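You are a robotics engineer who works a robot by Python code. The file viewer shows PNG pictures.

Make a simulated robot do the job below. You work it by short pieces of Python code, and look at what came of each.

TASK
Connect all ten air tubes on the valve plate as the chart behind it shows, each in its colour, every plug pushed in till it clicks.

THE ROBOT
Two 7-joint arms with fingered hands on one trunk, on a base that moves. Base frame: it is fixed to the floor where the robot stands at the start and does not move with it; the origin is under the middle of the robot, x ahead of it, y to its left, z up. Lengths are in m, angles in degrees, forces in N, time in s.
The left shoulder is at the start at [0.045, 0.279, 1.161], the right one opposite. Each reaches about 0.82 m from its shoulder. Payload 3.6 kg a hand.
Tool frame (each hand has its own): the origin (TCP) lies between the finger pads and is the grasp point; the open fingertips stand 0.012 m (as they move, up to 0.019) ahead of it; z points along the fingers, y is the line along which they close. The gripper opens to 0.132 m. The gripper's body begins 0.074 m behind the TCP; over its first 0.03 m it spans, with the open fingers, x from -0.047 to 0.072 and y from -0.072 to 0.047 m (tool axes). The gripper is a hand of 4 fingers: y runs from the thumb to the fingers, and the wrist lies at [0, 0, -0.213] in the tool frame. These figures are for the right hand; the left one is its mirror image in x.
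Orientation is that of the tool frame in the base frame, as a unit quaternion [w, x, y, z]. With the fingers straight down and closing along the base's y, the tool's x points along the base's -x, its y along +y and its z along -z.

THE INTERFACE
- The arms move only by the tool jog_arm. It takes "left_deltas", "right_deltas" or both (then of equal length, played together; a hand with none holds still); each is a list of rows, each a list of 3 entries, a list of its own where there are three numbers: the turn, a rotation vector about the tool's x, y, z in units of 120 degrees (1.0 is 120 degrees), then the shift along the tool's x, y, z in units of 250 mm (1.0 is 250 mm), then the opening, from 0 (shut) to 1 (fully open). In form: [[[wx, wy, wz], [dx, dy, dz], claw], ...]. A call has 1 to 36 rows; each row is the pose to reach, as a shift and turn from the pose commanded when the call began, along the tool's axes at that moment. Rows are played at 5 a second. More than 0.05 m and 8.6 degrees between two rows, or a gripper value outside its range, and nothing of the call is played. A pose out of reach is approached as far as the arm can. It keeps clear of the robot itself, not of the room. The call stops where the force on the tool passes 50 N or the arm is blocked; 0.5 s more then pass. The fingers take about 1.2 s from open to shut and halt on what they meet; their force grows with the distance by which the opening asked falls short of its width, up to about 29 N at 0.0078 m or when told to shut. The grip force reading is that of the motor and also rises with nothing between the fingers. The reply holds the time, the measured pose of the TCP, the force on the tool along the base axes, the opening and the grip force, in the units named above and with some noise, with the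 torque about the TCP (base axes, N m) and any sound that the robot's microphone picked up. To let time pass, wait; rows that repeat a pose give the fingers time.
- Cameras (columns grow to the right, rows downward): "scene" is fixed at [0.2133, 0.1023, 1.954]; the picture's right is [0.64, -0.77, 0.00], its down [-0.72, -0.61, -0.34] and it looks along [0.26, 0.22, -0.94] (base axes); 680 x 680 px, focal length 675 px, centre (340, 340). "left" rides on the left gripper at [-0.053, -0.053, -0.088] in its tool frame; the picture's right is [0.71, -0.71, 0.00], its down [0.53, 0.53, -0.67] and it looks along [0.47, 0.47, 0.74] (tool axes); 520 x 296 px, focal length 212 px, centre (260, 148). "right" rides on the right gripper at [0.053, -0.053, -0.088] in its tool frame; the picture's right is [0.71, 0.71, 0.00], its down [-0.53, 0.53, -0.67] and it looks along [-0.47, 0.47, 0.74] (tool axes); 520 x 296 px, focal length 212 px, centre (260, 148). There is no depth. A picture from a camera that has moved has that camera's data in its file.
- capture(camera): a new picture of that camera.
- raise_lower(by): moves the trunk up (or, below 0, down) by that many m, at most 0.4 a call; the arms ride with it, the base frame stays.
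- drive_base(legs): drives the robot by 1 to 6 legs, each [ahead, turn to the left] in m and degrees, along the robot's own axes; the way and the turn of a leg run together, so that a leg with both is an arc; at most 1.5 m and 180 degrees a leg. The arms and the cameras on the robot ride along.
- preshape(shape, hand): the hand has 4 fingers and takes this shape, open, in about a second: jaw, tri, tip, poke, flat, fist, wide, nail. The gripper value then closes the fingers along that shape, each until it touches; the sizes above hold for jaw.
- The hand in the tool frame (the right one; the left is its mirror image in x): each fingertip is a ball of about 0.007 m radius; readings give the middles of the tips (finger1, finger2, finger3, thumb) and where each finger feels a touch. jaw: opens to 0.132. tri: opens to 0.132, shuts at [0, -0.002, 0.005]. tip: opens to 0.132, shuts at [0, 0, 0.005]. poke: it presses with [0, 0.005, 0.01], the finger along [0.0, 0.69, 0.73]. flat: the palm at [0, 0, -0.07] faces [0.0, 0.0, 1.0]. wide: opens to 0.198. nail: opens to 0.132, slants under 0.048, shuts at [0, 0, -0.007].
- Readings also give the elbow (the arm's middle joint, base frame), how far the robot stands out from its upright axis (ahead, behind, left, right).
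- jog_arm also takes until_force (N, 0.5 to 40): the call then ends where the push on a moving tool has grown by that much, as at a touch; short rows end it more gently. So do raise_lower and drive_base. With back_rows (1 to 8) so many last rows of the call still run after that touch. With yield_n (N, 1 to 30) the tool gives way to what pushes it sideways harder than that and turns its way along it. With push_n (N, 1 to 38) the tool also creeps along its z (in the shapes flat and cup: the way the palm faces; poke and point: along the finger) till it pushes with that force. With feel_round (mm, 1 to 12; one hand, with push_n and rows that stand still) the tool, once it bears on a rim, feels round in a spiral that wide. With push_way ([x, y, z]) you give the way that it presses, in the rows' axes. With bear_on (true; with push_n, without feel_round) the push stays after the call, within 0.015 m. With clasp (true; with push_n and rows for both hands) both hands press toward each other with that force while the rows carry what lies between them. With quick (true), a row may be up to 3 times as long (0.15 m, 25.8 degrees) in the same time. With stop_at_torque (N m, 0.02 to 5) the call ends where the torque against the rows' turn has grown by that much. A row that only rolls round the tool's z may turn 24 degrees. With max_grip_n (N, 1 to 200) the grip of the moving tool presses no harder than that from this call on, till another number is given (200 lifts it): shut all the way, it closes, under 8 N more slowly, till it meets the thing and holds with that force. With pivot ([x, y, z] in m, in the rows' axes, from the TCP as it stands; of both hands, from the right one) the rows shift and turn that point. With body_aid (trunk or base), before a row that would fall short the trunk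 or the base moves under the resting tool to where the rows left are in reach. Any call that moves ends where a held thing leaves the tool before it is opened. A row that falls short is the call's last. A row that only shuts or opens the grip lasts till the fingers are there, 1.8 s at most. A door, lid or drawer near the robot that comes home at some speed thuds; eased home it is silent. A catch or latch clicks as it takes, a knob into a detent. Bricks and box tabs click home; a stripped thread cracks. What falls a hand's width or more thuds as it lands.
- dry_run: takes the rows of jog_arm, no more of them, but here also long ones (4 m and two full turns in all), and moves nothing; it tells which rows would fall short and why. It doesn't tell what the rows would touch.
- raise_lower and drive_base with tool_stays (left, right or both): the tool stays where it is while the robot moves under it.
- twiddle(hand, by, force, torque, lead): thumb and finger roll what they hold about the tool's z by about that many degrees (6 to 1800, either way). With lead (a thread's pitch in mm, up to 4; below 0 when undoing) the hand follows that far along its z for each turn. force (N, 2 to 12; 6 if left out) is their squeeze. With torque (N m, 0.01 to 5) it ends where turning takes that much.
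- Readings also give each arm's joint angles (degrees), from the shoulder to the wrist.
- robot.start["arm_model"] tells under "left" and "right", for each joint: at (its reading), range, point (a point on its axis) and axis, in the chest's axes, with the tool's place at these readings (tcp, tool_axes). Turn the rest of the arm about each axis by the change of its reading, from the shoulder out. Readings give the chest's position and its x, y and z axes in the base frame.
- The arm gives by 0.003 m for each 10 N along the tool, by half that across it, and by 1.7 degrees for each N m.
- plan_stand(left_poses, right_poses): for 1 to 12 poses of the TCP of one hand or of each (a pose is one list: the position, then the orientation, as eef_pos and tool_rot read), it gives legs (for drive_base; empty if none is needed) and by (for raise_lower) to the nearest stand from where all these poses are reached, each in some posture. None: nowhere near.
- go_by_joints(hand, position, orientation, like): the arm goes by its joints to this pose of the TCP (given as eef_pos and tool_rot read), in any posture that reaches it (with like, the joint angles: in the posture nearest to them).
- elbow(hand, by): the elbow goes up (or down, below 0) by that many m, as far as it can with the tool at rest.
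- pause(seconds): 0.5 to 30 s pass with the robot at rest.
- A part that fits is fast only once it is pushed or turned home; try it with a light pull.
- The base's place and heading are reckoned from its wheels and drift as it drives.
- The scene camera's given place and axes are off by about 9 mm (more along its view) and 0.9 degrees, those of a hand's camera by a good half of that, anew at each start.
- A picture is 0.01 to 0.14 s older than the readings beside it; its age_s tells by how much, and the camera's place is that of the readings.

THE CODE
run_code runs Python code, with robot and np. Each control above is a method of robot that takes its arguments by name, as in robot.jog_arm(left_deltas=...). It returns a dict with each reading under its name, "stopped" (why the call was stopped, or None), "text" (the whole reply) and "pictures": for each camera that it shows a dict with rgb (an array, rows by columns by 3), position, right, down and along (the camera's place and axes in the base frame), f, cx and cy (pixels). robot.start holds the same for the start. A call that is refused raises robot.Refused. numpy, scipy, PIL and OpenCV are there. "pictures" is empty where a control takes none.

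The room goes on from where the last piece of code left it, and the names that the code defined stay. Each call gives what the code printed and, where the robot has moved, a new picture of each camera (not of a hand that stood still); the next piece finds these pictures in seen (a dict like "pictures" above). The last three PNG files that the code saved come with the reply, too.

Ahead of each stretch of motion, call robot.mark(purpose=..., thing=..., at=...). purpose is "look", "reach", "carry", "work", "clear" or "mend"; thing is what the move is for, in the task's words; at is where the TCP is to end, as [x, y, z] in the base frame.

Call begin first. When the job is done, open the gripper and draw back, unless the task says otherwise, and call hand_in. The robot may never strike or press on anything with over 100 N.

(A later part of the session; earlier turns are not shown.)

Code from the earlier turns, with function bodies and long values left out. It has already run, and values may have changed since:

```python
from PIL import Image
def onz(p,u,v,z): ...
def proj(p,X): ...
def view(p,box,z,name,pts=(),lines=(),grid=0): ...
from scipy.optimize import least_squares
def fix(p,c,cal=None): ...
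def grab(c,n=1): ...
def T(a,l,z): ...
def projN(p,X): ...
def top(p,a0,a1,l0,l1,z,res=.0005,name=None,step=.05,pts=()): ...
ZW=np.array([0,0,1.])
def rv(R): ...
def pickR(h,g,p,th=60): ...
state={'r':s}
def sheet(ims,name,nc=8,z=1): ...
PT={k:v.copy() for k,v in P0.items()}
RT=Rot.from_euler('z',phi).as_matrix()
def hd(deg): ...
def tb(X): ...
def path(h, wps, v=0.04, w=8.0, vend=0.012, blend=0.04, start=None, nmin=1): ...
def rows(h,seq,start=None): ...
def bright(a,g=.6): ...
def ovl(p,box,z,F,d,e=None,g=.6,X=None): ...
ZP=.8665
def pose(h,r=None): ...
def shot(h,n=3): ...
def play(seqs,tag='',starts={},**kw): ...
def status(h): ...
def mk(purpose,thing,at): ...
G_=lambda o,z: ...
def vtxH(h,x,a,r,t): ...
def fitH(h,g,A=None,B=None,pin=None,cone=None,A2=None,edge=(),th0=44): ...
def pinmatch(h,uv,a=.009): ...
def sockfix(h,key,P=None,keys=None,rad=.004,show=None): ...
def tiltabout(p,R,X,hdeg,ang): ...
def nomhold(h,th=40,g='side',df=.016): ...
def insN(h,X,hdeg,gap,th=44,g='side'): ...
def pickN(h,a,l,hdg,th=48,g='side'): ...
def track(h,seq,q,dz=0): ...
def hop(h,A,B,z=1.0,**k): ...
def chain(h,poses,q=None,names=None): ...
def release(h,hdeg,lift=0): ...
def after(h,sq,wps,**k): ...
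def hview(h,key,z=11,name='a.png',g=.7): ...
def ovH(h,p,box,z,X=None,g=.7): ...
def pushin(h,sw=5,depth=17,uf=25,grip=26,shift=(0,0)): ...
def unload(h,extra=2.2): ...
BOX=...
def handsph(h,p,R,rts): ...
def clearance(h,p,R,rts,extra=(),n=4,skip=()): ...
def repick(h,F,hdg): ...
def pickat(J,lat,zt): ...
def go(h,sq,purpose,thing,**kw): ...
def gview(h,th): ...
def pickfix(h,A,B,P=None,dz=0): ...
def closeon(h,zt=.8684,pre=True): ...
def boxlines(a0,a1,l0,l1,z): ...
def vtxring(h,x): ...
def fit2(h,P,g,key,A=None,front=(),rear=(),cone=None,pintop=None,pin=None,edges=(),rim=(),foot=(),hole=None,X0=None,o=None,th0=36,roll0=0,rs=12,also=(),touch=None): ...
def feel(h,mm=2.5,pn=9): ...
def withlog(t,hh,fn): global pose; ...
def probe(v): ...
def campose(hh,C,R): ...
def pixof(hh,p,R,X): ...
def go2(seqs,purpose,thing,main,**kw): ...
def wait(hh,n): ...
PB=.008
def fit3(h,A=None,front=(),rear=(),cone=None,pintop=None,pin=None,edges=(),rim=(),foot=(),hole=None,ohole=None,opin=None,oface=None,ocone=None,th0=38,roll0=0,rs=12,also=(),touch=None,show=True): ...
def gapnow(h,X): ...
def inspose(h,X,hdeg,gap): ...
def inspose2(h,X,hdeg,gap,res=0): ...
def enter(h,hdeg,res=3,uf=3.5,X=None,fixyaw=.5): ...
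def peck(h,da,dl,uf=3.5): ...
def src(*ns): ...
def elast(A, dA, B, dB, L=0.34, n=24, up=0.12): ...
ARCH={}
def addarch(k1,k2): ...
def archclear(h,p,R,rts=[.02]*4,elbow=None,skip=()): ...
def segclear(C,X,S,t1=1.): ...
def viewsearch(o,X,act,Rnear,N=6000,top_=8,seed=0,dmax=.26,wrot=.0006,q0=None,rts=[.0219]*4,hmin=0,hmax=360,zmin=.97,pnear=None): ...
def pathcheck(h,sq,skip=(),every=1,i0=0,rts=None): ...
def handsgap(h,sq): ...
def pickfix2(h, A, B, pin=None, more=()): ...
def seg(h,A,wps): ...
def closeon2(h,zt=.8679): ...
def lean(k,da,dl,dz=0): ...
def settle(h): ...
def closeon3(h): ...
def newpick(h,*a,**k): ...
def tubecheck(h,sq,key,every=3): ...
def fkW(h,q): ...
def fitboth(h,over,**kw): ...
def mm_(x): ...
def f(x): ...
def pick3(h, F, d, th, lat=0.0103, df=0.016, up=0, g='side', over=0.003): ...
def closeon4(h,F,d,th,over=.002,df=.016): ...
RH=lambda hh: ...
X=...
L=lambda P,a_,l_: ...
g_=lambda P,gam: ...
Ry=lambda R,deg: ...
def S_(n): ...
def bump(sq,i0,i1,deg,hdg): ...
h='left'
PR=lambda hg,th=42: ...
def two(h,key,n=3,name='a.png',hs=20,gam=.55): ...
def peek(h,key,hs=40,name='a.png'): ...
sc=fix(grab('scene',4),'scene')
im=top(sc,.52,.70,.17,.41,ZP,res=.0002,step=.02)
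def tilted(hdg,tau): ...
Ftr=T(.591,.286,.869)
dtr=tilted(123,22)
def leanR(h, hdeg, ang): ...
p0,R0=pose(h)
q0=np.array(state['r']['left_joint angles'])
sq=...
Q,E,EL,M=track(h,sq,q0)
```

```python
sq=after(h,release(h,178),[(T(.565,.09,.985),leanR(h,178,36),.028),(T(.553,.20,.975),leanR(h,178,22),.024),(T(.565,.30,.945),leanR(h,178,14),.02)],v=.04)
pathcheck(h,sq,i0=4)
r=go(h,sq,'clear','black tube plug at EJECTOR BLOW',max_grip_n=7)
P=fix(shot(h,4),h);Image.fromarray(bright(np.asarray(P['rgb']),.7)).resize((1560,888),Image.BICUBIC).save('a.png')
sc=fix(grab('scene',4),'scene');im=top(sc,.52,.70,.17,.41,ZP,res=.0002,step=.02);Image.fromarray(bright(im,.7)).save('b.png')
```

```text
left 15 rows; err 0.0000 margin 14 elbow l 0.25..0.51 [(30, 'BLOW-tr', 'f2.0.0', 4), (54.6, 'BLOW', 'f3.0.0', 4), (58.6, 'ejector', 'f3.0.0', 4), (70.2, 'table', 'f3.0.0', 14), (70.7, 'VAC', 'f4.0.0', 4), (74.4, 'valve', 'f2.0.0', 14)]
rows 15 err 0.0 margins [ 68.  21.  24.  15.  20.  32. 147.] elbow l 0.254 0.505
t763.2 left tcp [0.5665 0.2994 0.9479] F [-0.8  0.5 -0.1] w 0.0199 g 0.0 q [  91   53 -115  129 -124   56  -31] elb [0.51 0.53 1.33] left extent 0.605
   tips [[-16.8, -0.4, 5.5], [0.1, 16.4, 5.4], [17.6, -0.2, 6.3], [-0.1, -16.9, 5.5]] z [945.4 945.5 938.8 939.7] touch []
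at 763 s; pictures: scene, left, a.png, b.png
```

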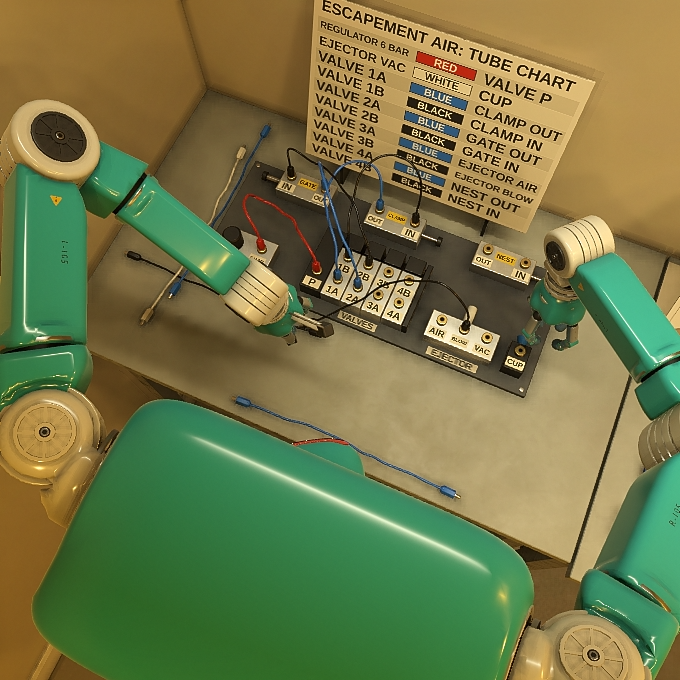

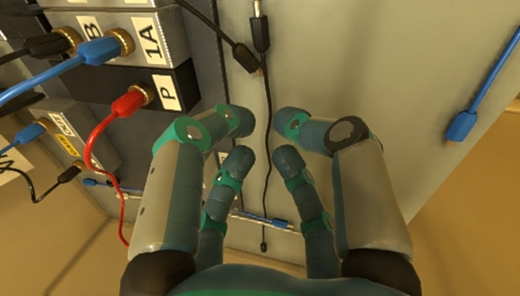

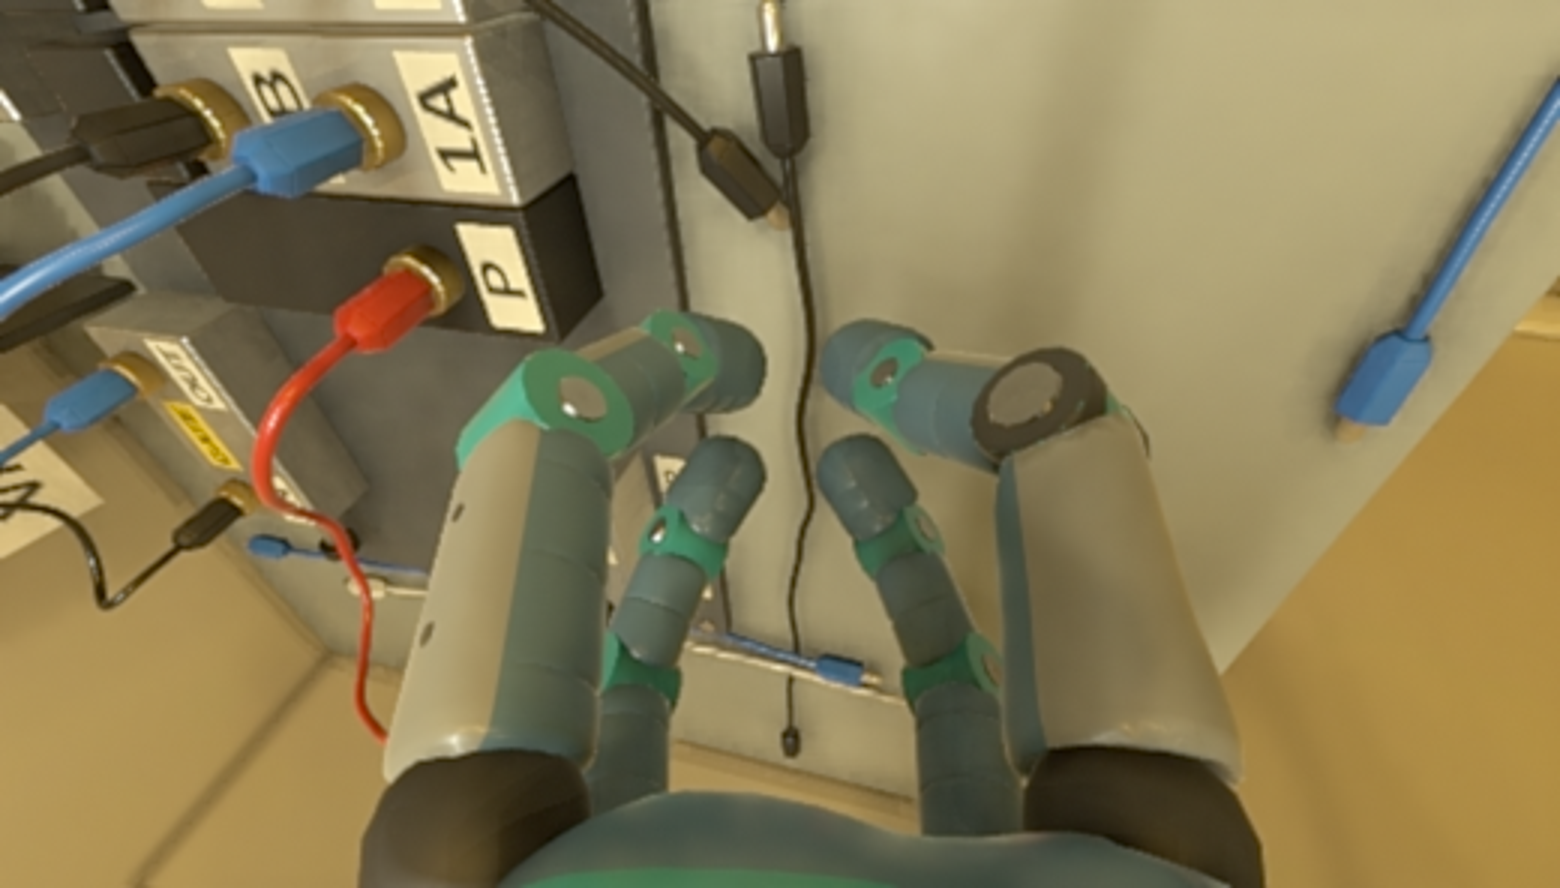

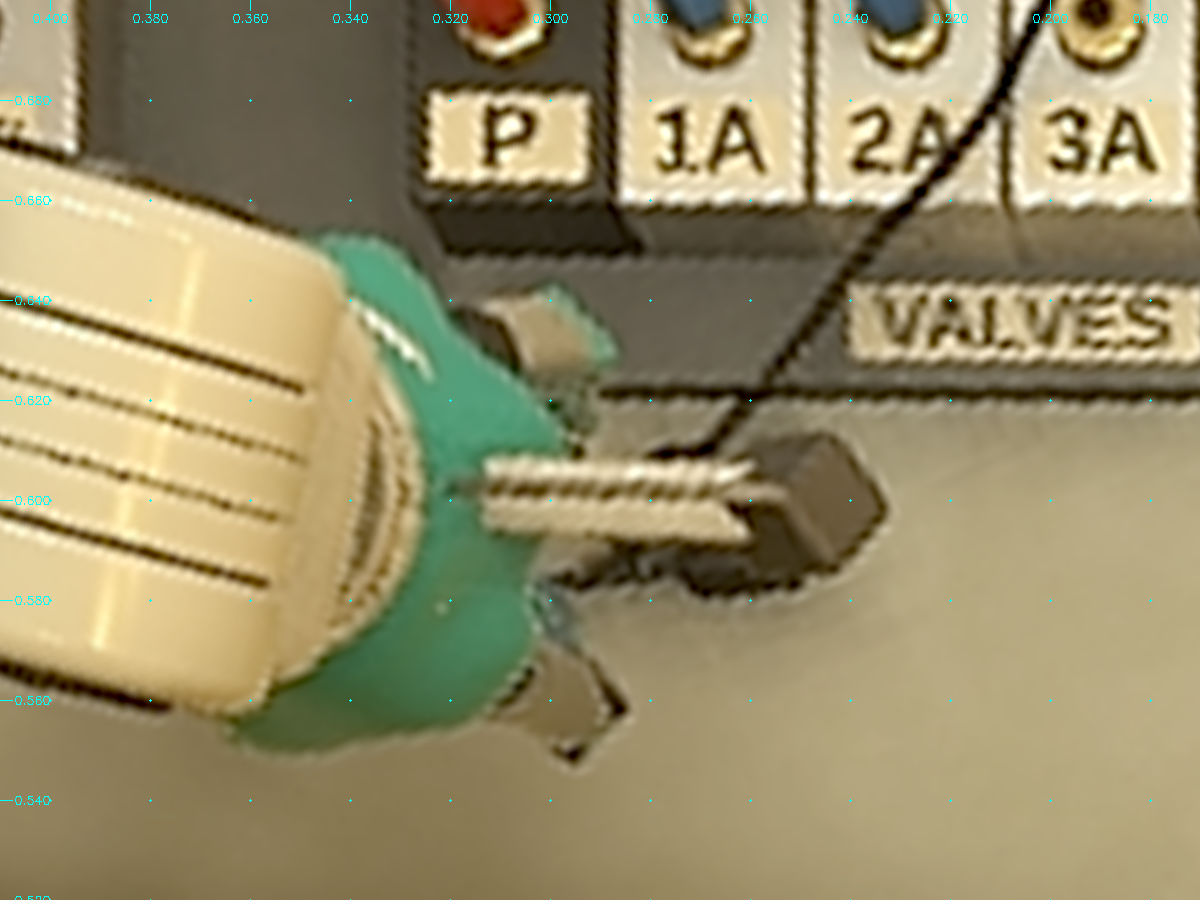

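```python
bx=(215,0,295,95);view(dict(rgb=bright(np.asarray(P['rgb']),.6)),bx,10,'a.png')
def tri2(rays):
    A=np.zeros((3,3));b=np.zeros(3)
    for o,d in rays:d=d/np.linalg.norm(d);M=np.eye(3)-np.outer(d,d);A+=M;b+=M@o
    X=np.linalg.solve(A,b);return X,[round(float(np.linalg.norm(np.cross(X-o,d/np.linalg.norm(d))))*1000,1) for o,d in rays]
def ray(P,u,v):return P['position'],P['right']*(u-P['cx'])/P['f']+P['down']*(v-P['cy'])/P['f']+P['along']
for nm,(u,v),(a,l) in[('rear',(708,137),(.6088,.2690)),('face',(765,206),(.5925,.2865)),('bk3face',(776,50),(.5887,.2500)),('bk3rear',(786,155),(.5865,.2760))]:
    X_,e=tri2([ray(P,u/3,v/3),(sc['position'],T(a,l,ZP)-sc['position'])]);print(nm,tb(X_).round(4),e)
```

```text
rear [0.6048 0.2669 0.877 ] [0.5, 0.5]
face [0.5919 0.2857 0.8704] [0.7, 0.7]
bk3face [0.5915 0.2519 0.8576] [0.1, 0.1]
bk3rear [0.5931 0.2806 0.8453] [0.2, 0.2]
at 763 s; pictures: a.png
```

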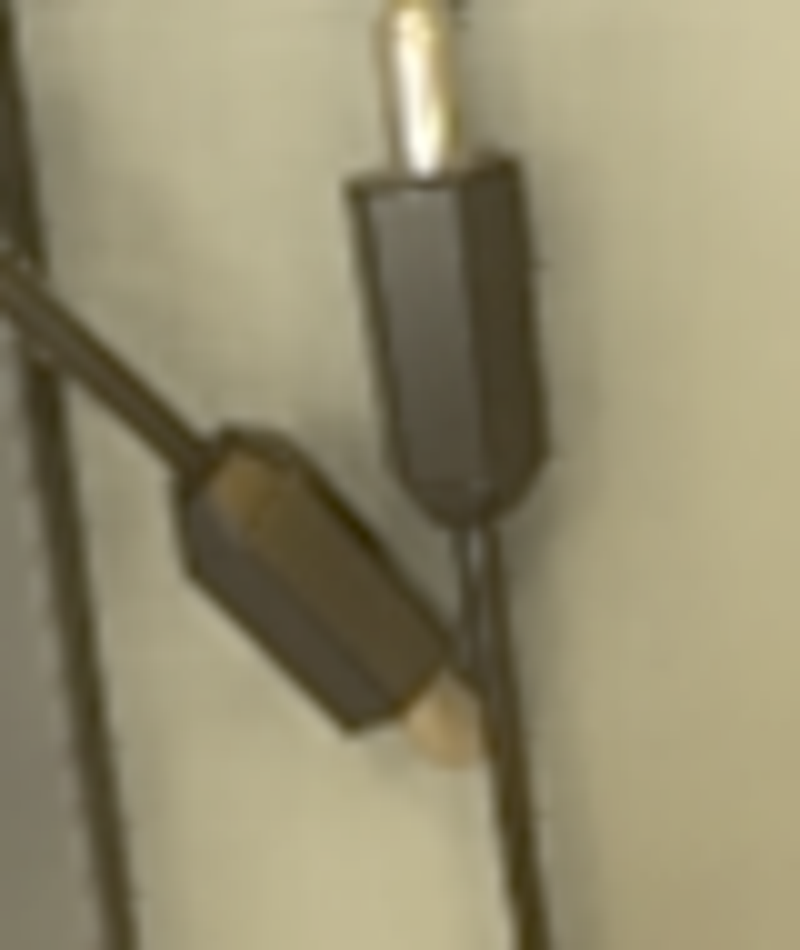

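```python
g=G_(bx[:2],10)
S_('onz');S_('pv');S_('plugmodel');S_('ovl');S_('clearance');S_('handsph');print(PB)
```

```text
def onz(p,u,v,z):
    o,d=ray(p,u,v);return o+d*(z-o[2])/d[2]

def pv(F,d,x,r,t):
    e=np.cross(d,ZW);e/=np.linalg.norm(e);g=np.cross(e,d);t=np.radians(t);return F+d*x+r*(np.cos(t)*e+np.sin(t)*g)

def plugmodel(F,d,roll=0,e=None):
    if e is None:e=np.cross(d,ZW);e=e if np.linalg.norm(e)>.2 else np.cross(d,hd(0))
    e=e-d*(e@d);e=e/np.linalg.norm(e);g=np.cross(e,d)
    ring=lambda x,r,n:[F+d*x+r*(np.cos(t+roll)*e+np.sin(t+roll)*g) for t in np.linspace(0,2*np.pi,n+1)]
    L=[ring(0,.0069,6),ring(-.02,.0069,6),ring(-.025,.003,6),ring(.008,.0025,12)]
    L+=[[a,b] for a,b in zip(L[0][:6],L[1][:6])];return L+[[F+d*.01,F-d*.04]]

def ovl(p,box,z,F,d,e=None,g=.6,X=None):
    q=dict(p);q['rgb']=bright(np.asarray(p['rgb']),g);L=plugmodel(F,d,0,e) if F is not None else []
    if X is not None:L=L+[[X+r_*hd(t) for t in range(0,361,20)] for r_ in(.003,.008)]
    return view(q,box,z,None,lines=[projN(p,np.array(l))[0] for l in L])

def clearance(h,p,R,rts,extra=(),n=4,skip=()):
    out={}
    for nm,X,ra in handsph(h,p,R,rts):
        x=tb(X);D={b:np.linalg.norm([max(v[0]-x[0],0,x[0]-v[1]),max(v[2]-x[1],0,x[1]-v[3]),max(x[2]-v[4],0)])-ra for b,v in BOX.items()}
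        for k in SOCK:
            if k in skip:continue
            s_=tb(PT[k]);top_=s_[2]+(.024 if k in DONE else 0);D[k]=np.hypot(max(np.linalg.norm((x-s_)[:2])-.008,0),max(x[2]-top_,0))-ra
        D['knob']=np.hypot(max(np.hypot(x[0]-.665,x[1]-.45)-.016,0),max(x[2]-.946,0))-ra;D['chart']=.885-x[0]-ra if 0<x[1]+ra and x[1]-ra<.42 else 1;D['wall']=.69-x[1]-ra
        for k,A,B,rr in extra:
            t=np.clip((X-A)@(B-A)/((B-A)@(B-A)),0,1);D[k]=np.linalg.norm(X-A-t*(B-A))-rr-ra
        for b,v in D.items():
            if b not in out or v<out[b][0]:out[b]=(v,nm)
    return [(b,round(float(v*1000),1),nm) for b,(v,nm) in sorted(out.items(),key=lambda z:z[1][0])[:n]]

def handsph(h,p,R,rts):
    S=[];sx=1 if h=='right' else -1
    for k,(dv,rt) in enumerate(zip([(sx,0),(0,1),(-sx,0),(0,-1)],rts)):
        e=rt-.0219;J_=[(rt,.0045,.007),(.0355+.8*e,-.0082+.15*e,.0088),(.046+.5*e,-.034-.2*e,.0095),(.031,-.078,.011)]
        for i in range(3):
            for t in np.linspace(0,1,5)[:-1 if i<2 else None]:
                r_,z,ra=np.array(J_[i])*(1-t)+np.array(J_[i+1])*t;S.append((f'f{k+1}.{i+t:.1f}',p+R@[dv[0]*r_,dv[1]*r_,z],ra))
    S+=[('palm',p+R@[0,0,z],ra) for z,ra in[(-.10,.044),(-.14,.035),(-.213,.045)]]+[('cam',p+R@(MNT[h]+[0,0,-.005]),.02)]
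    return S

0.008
at 763 s; pictures: none, as the robot has not moved
```

```python
def ray(P,u,v):
    d=P['right']*(u-P['cx'])/P['f']+P['down']*(v-P['cy'])/P['f']+P['along'];return P['position'],d/np.linalg.norm(d)
print(proj(P,onz(P,200,60,ZP)))
Fb=onz(P,*g(435,178),ZP);Rb=onz(P,*g(470,520),ZP);print('bk3R',tb(Fb),tb(Rb),np.linalg.norm(Fb-Rb))
db=(Fb-Rb)/np.linalg.norm(Fb-Rb)
for tau in(10,17,24,31):
    def f(x):
        d=tilted(x[2],tau);z=max(.8605+.003+PB*np.sin(np.radians(tau)),.8605+.0062*np.cos(np.radians(tau)));F=T(x[0],x[1],z)
        return np.r_[proj(P,F+d*PB)-g(447,728),proj(P,F-d*.0237)-g(212,468),.5*(proj(P,F)-g(400,690))]
    o=least_squares(f,[.592,.286,125],x_scale=[.001,.001,1]);print(tau,o.x.round(4),o.fun.round(1))
    if tau==24:Ftr=T(o.x[0],o.x[1],.8635+PB*np.sin(np.radians(tau)));dtr=tilted(o.x[2],tau)
sheet([ovl(P,bx,10,Ftr,dtr),ovl(P,bx,10,Fb,db)],'a.png',2)
for th in(44,50):
  for lat in(.0125,.0103):
    p_,R_=pick3('right',Ftr,dtr,th,lat,over=.002)
    rt=[.0219]*4 if lat>.012 else [.014]*4
    print(th,lat,tb(p_).round(3),clearance('right',p_,R_,rt,extra=[('bk3R',Fb,Fb-db*.021,.0066)],n=5),archclear('right',p_,R_,rt)[:3])
```

```text
[200.  60.]
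bk3R [0.5892 0.2511 0.8665] [0.5874 0.2741 0.8665] 0.023080472907225105
10 [  0.5936   0.287  127.7399] [ 1.7  2.5 -1.7 -1.8  0.  -0.4]
17 [  0.5938   0.287  123.7488] [ 1.1  2.  -1.1 -1.3 -0.1 -0.5]
24 [  0.5939   0.2865 120.0509] [ 0.5  1.1 -0.4 -0.5 -0.2 -0.7]
31 [  0.5939   0.2857 116.7204] [-0.2 -0.2  0.3  0.6 -0.3 -1. ]
44 0.0125 [0.596 0.283 0.884] [('bk3R', -6.0, 'f2.0.0'), ('valve', -4.7, 'f1.1.8'), ('plate', 0.4, 'f1.0.2'), ('table', 6.6, 'f1.0.0'), ('A1', 19.1, 'f1.2.0')] [('REG-P', -10, 'cam'), ('A1-CO', 3, 'cam'), ('BLOW-tr', 6, 'f2.0.0')]
44 0.0103 [0.597 0.282 0.883] [('bk3R', -3.8, 'f2.0.0'), ('valve', -3.4, 'f1.2.0'), ('plate', 4.0, 'f1.0.5'), ('table', 7.7, 'f1.0.0'), ('P', 19.4, 'cam')] [('REG-P', -9, 'cam'), ('A1-CO', 1, 'cam'), ('BLOW-tr', 2, 'f2.0.2')]
50 0.0125 [0.596 0.283 0.885] [('valve', -7.1, 'f1.2.0'), ('bk3R', -6.3, 'f2.0.0'), ('plate', -0.2, 'f1.0.2'), ('table', 6.3, 'f1.0.0'), ('A1', 17.6, 'f1.2.0')] [('A1-CO', -6, 'cam'), ('REG-P', -5, 'cam'), ('BLOW-tr', 6, 'f2.0.0')]
50 0.0103 [0.597 0.281 0.884] [('valve', -6.6, 'f1.2.0'), ('bk3R', -3.8, 'f2.0.0'), ('plate', 3.2, 'f1.0.5'), ('table', 7.8, 'f1.0.0'), ('P', 17.5, 'cam')] [('A1-CO', -7, 'cam'), ('REG-P', -3, 'cam'), ('BLOW-tr', 2, 'f2.0.2')]
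at 763 s; pictures: a.png
```

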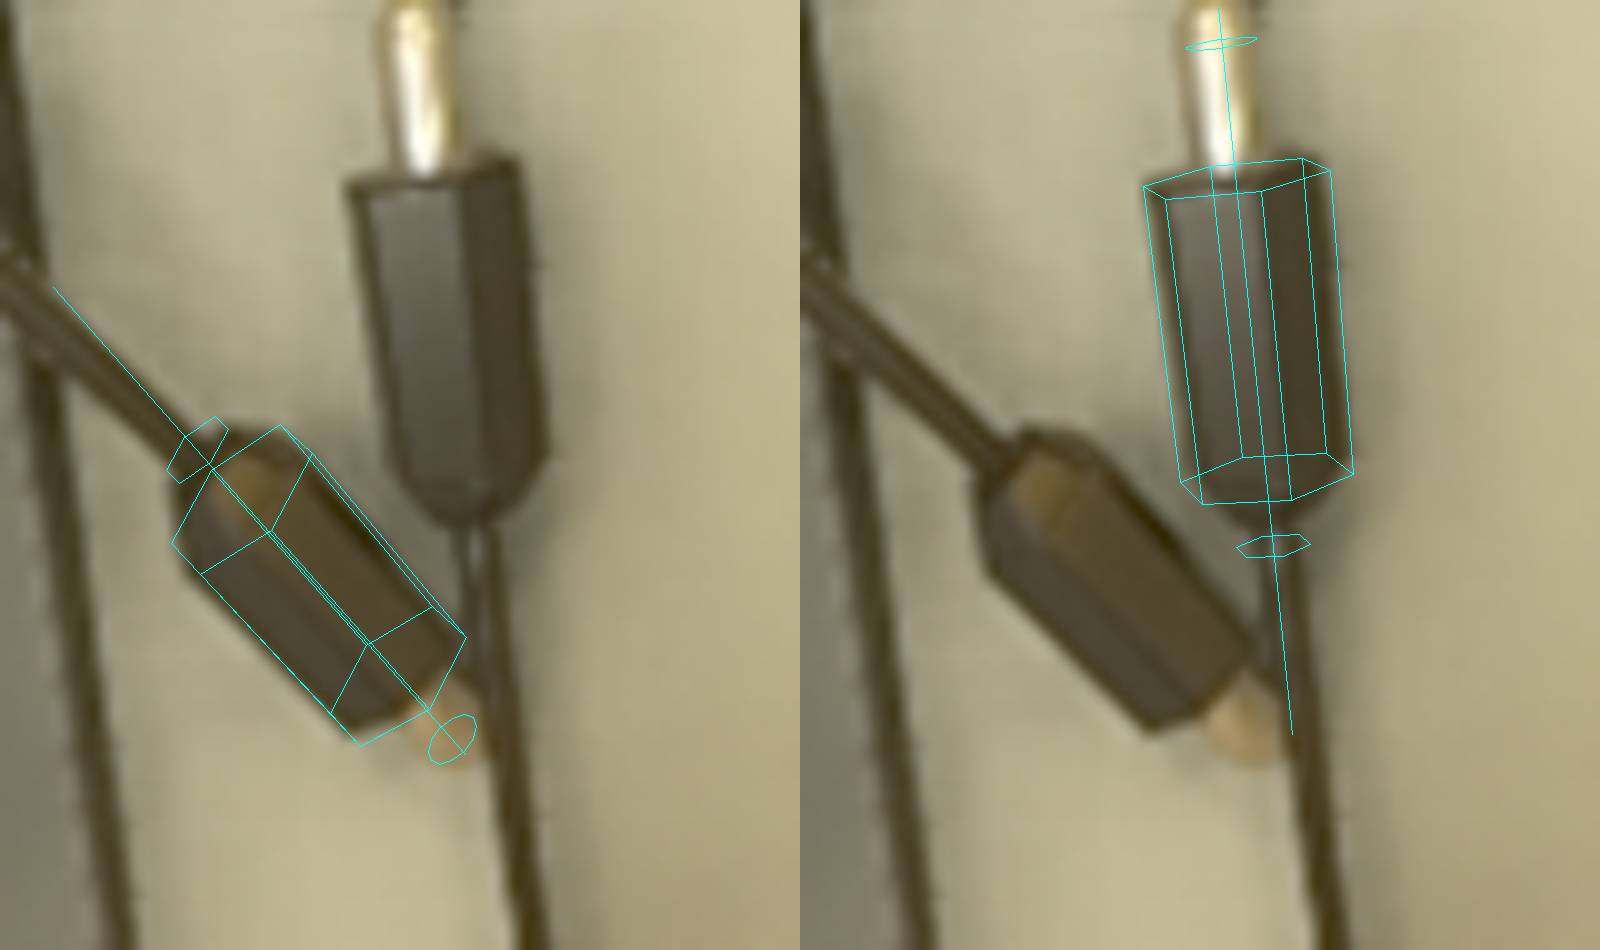

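```python
h='left';Ftr=T(.5939,.286,.8674);dtr=tilted(118,29)
ARCH['BLOW','tr']=elast(PT['BLOW']+[0,0,.0237],ZW,Ftr-dtr*.0237,-dtr)
Rk=leanR(h,178,22);tip4=np.array([0,-.013,.0055]);at4=lambda a,l,z:T(a,l,z)-Rk@tip4
print(BOX['plate'],BOX['valve'])
dn=path(h,[(at4(.598,.311,.895),Rk,.012),(at4(.598,.311,.874),Rk,.012)],v=.03)
Q,E,EL,M=track(h,dn,np.array(state['r']['left_joint angles']));print(Q[-1].round(),M.min(0).round(),EL[-1].round(3))
ex=[('trail',Ftr,Ftr-dtr*.021,.0069),('pin',Ftr,Ftr+dtr*PB,.003)]
for a,l in[(.598,.311),(.588,.311),(.575,.309),(.555,.29),(.537,.272)]:
    print(a,l,clearance(h,at4(a,l,.8682),Rk,[.013]*4,extra=ex,n=5),archclear(h,at4(a,l,.8682),Rk,[.013]*4)[:2])
rk=[(at4(a,l,.8682),Rk,.012) for a,l in[(.598,.311),(.588,.311),(.575,.309),(.555,.29),(.537,.272)]]
Q,E,EL,M=track(h,dn+rk,np.array(state['r']['left_joint angles']));print(Q[-1].round(),M.min(0).round(),EL[:,1].max())
print(robot.dry_run(left_deltas=rows(h,dn+rk))['text'].split('\n')[0][:200])
```

```text
(0.621, 0.86, -0.104, 0.515, 0.8685) (0.646, 0.775, 0.12, 0.32, 0.8985)
[  79.   51. -115.  118. -143.   54.  -28.] [ 82.  74.  32.  18.  21.  59. 141.] [0.506 0.539 1.272]
0.598 0.311 [('table', 1.6, 'f3.0.0'), ('plate', 2.4, 'f2.0.0'), ('trail', 5.6, 'f4.0.8'), ('pin', 5.9, 'f4.0.8'), ('valve', 18.0, 'f1.1.2')] [('BLOW-tr', 27, 'f1.1.0'), ('REG-P', 54, 'f1.2.0')]
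0.588 0.311 [('table', 1.6, 'f3.0.0'), ('pin', 8.9, 'f4.0.2'), ('trail', 10.3, 'f4.0.5'), ('plate', 10.4, 'f2.0.0'), ('valve', 28.0, 'f1.1.2')] [('BLOW-tr', 24, 'f1.1.0'), ('REG-P', 63, 'f1.2.0')]
0.575 0.309 [('table', 1.6, 'f3.0.0'), ('trail', 9.2, 'f1.0.2'), ('pin', 10.5, 'f1.0.0'), ('plate', 22.4, 'f2.0.2'), ('valve', 41.0, 'f1.1.2')] [('BLOW-tr', 23, 'f1.1.0'), ('REG-P', 76, 'f1.2.0')]
0.555 0.29 [('table', 1.6, 'f3.0.0'), ('trail', 10.2, 'f1.0.0'), ('pin', 12.9, 'f1.0.0'), ('plate', 40.8, 'f2.0.8'), ('valve', 59.4, 'f2.1.2')] [('BLOW-tr', 22, 'f1.1.0'), ('A1-CO', 95, 'f1.2.0')]
0.537 0.272 [('table', 1.6, 'f3.0.0'), ('trail', 26.6, 'f2.0.2'), ('pin', 28.4, 'f2.0.2'), ('plate', 57.4, 'f2.1.0'), ('valve', 77.4, 'f2.1.5')] [('BLOW-tr', 37, 'f1.1.0'), ('REG-P', 111, 'f2.2.0')]
[  74.   45. -114.  126. -149.   67.  -18.] [ 82.  68.  32.  18.  15.  48. 141.] 0.5415543343157132
every row is in reach
at 763 s; pictures: scene
```

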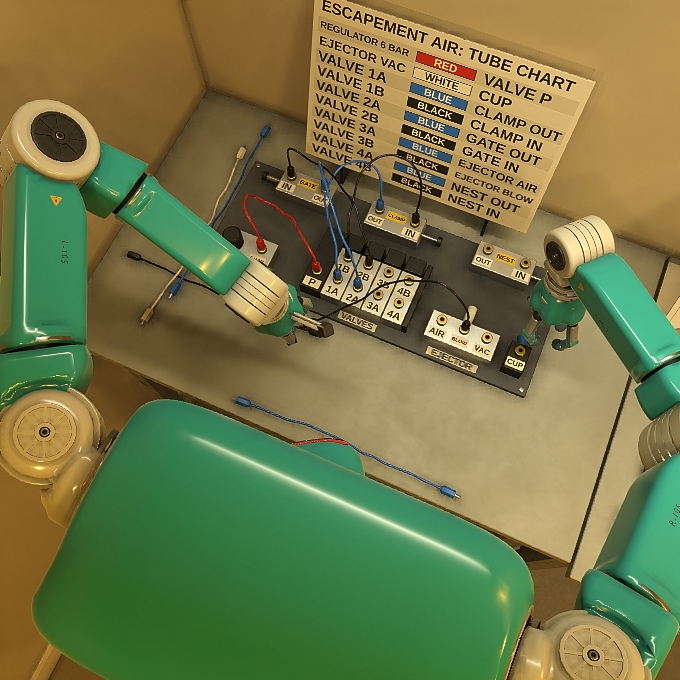

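```python
Rk=pickR(h,'side',hd(180),10);tip1=np.array([-.024,0,.0045]);at1=lambda a,l,z:T(a,l,z)-Rk@tip1
pts=[(.600,.311),(.588,.311),(.574,.308),(.556,.292),(.540,.274)]
for a,l in pts:
    print(a,l,tb(at1(a,l,.8682)).round(3),clearance(h,at1(a,l,.8682),Rk,[.024]*4,extra=ex,n=5),archclear(h,at1(a,l,.8682),Rk,[.024]*4)[:2])
dn=path(h,[(at1(.598,.311,.90),Rk,.034),(at1(.600,.311,.873),Rk,.034)],v=.03)
rk=[(at1(a,l,.8682),Rk,.034) for a,l in pts]
Q,E,EL,M=track(h,dn+rk,np.array(state['r']['left_joint angles']));print(Q[-1].round(),M.min(0).round(),EL[:,1].max())
pathcheck(h,dn)
print(robot.dry_run(left_deltas=rows(h,dn+rk))['text'].split('\n')[0][:200])
```

```text
0.6 0.311 [0.584 0.328 0.876] [('table', 0.7, 'f1.0.0'), ('plate', 5.3, 'f1.1.0'), ('trail', 9.5, 'f1.0.5'), ('pin', 11.3, 'f1.0.2'), ('valve', 14.3, 'f1.2.0')] [('BLOW-tr', 23, 'f1.1.2'), ('REG-P', 36, 'palm')]
0.588 0.311 [0.572 0.328 0.876] [('table', 0.7, 'f1.0.0'), ('trail', 4.4, 'f1.1.0'), ('pin', 6.7, 'f1.0.5'), ('plate', 15.2, 'f2.1.0'), ('valve', 26.1, 'f1.2.0')] [('BLOW-tr', 22, 'f1.1.5'), ('REG-P', 47, 'palm')]
0.574 0.308 [0.558 0.325 0.876] [('table', 0.7, 'f1.0.0'), ('trail', 3.4, 'f1.1.0'), ('pin', 5.6, 'f1.1.0'), ('plate', 27.7, 'f1.1.2'), ('valve', 40.0, 'f1.2.0')] [('BLOW-tr', 22, 'f1.1.5'), ('REG-P', 60, 'palm')]
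0.556 0.292 [0.54  0.309 0.876] [('table', 0.7, 'f1.0.0'), ('trail', 13.4, 'f1.1.0'), ('pin', 17.2, 'f1.1.0'), ('plate', 43.9, 'f2.1.5'), ('valve', 57.9, 'f1.2.0')] [('BLOW-tr', 23, 'f1.1.8'), ('REG-P', 80, 'palm')]
0.54 0.274 [0.524 0.291 0.876] [('table', 0.7, 'f1.0.0'), ('trail', 31.9, 'f1.1.5'), ('pin', 37.2, 'f1.1.0'), ('plate', 58.3, 'f1.1.8'), ('valve', 73.9, 'f1.2.0')] [('BLOW-tr', 37, 'f1.1.8'), ('REG-P', 97, 'palm')]
[  81.   45. -112.  111.  -95.   52.  -56.] [80. 68. 33. 21. 48. 62. 99.] 0.530526089331282
left 6 rows; err 0.0000 margin 20 elbow l 0.52..0.53 [(5.5, 'table', 'f1.0.0', 5), (9.1, 'plate', 'f1.1.0', 5), (15.8, 'valve', 'f1.2.0', 5), (24, 'BLOW-tr', 'f1.1.0', 5), (39, 'REG-P', 'palm', 5), (55, 'A1-CO', 'palm', 4)]
every row is in reach
at 763 s; pictures: scene
```

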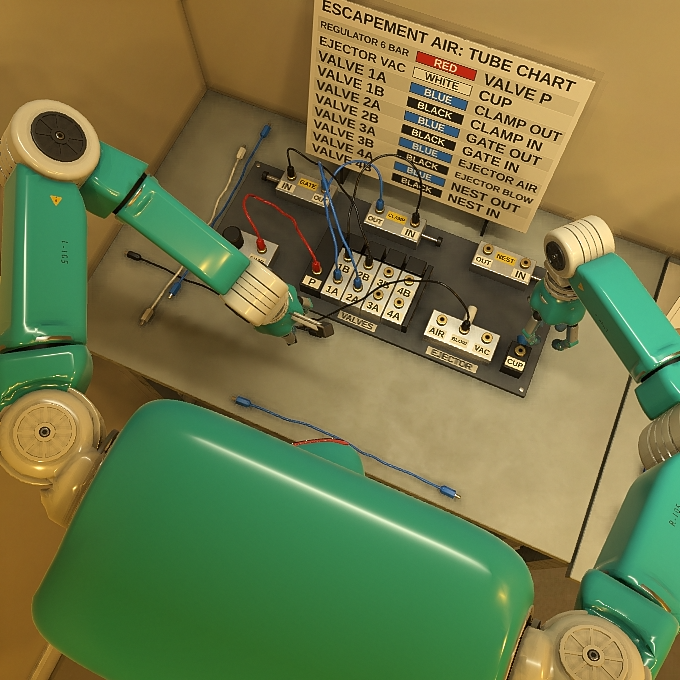

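```python
pts=[(.600,.313),(.590,.313),(.578,.311),(.566,.304),(.555,.292),(.545,.281),(.539,.275)]
mk('mend','loose black tube, away from the plug for VALVE 3B',at1(.539,.275,.8682))
sq=path(h,[(at1(.598,.313,.90),Rk,.034),(at1(.600,.313,.8705),Rk,.034)],v=.03)+[(at1(a,l,.8684),Rk,.034) for a,l in pts]
r=play({h:sq},max_grip_n=7);status(h)
P=fix(shot(h,3),h);Image.fromarray(bright(np.asarray(P['rgb']),.7)).resize((1560,888),Image.BICUBIC).save('a.png')
```

```text
t766.2 left tcp [0.524  0.2939 0.8763] F [0.  0.1 0.3] w 0.0356 g 0.1 q [  85   44 -117  111  -93   48  -55] elb [0.53 0.5  1.29] left extent 0.572
   tips [[-24.2, -0.4, 4.3], [0.6, 23.9, 4.4], [24.1, -0.2, 4.9], [-0.3, -23.5, 5.7]] z [869.  869.1 874.5 873.5] touch []
at 766 s; pictures: scene, left, a.png
```

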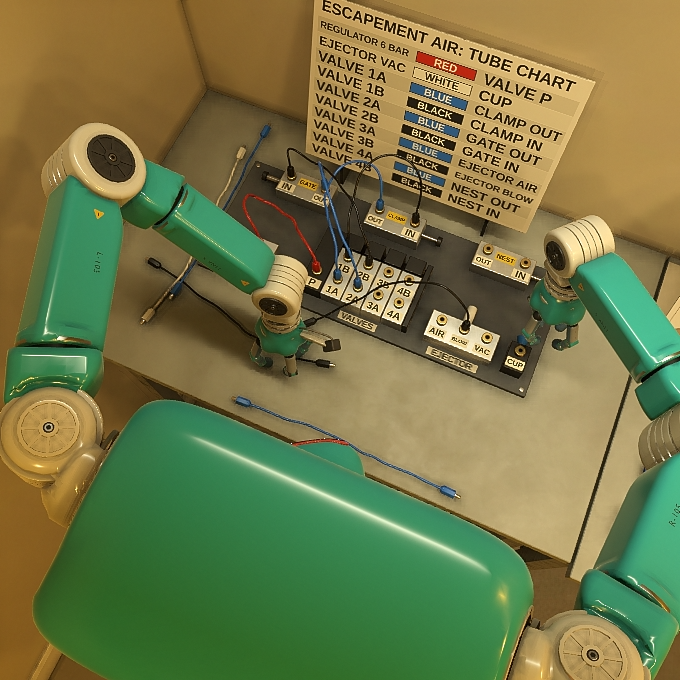

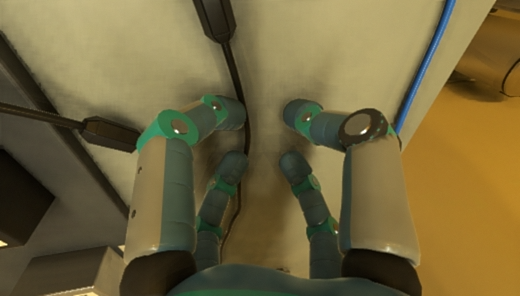

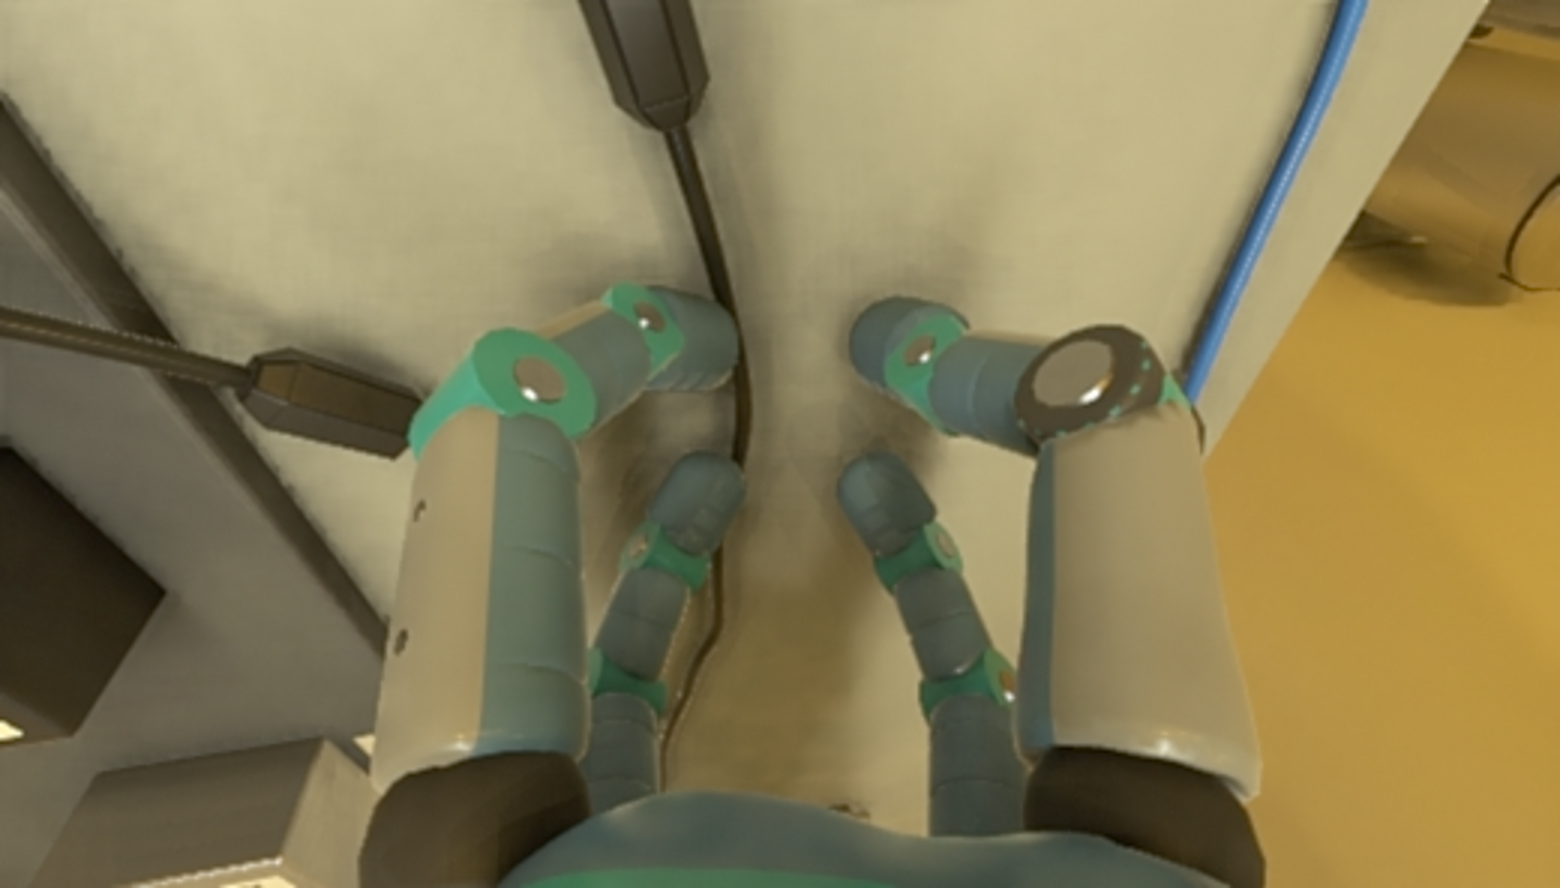

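```python
sc=fix(grab('scene',4),'scene');bx=(55,95,155,170);ims=[]
for tau,a,l,hg in[(17,.5938,.287,123.7),(24,.5939,.2865,120),(31,.5939,.2857,116.7)]:
    d=tilted(hg,tau);F=T(a,l,max(.8635+PB*np.sin(np.radians(tau)),.8605+.0062*np.cos(np.radians(tau))));ims.append(ovl(P,bx,8,F,d))
ims.append(ovl(P,bx,8,None,None));sheet(ims,'a.png',2)
im=top(sc,.48,.70,.15,.41,ZP,res=.0002,step=.02);Image.fromarray(bright(im,.7)).save('b.png')
```

```text
at 766 s; pictures: a.png, b.png
```

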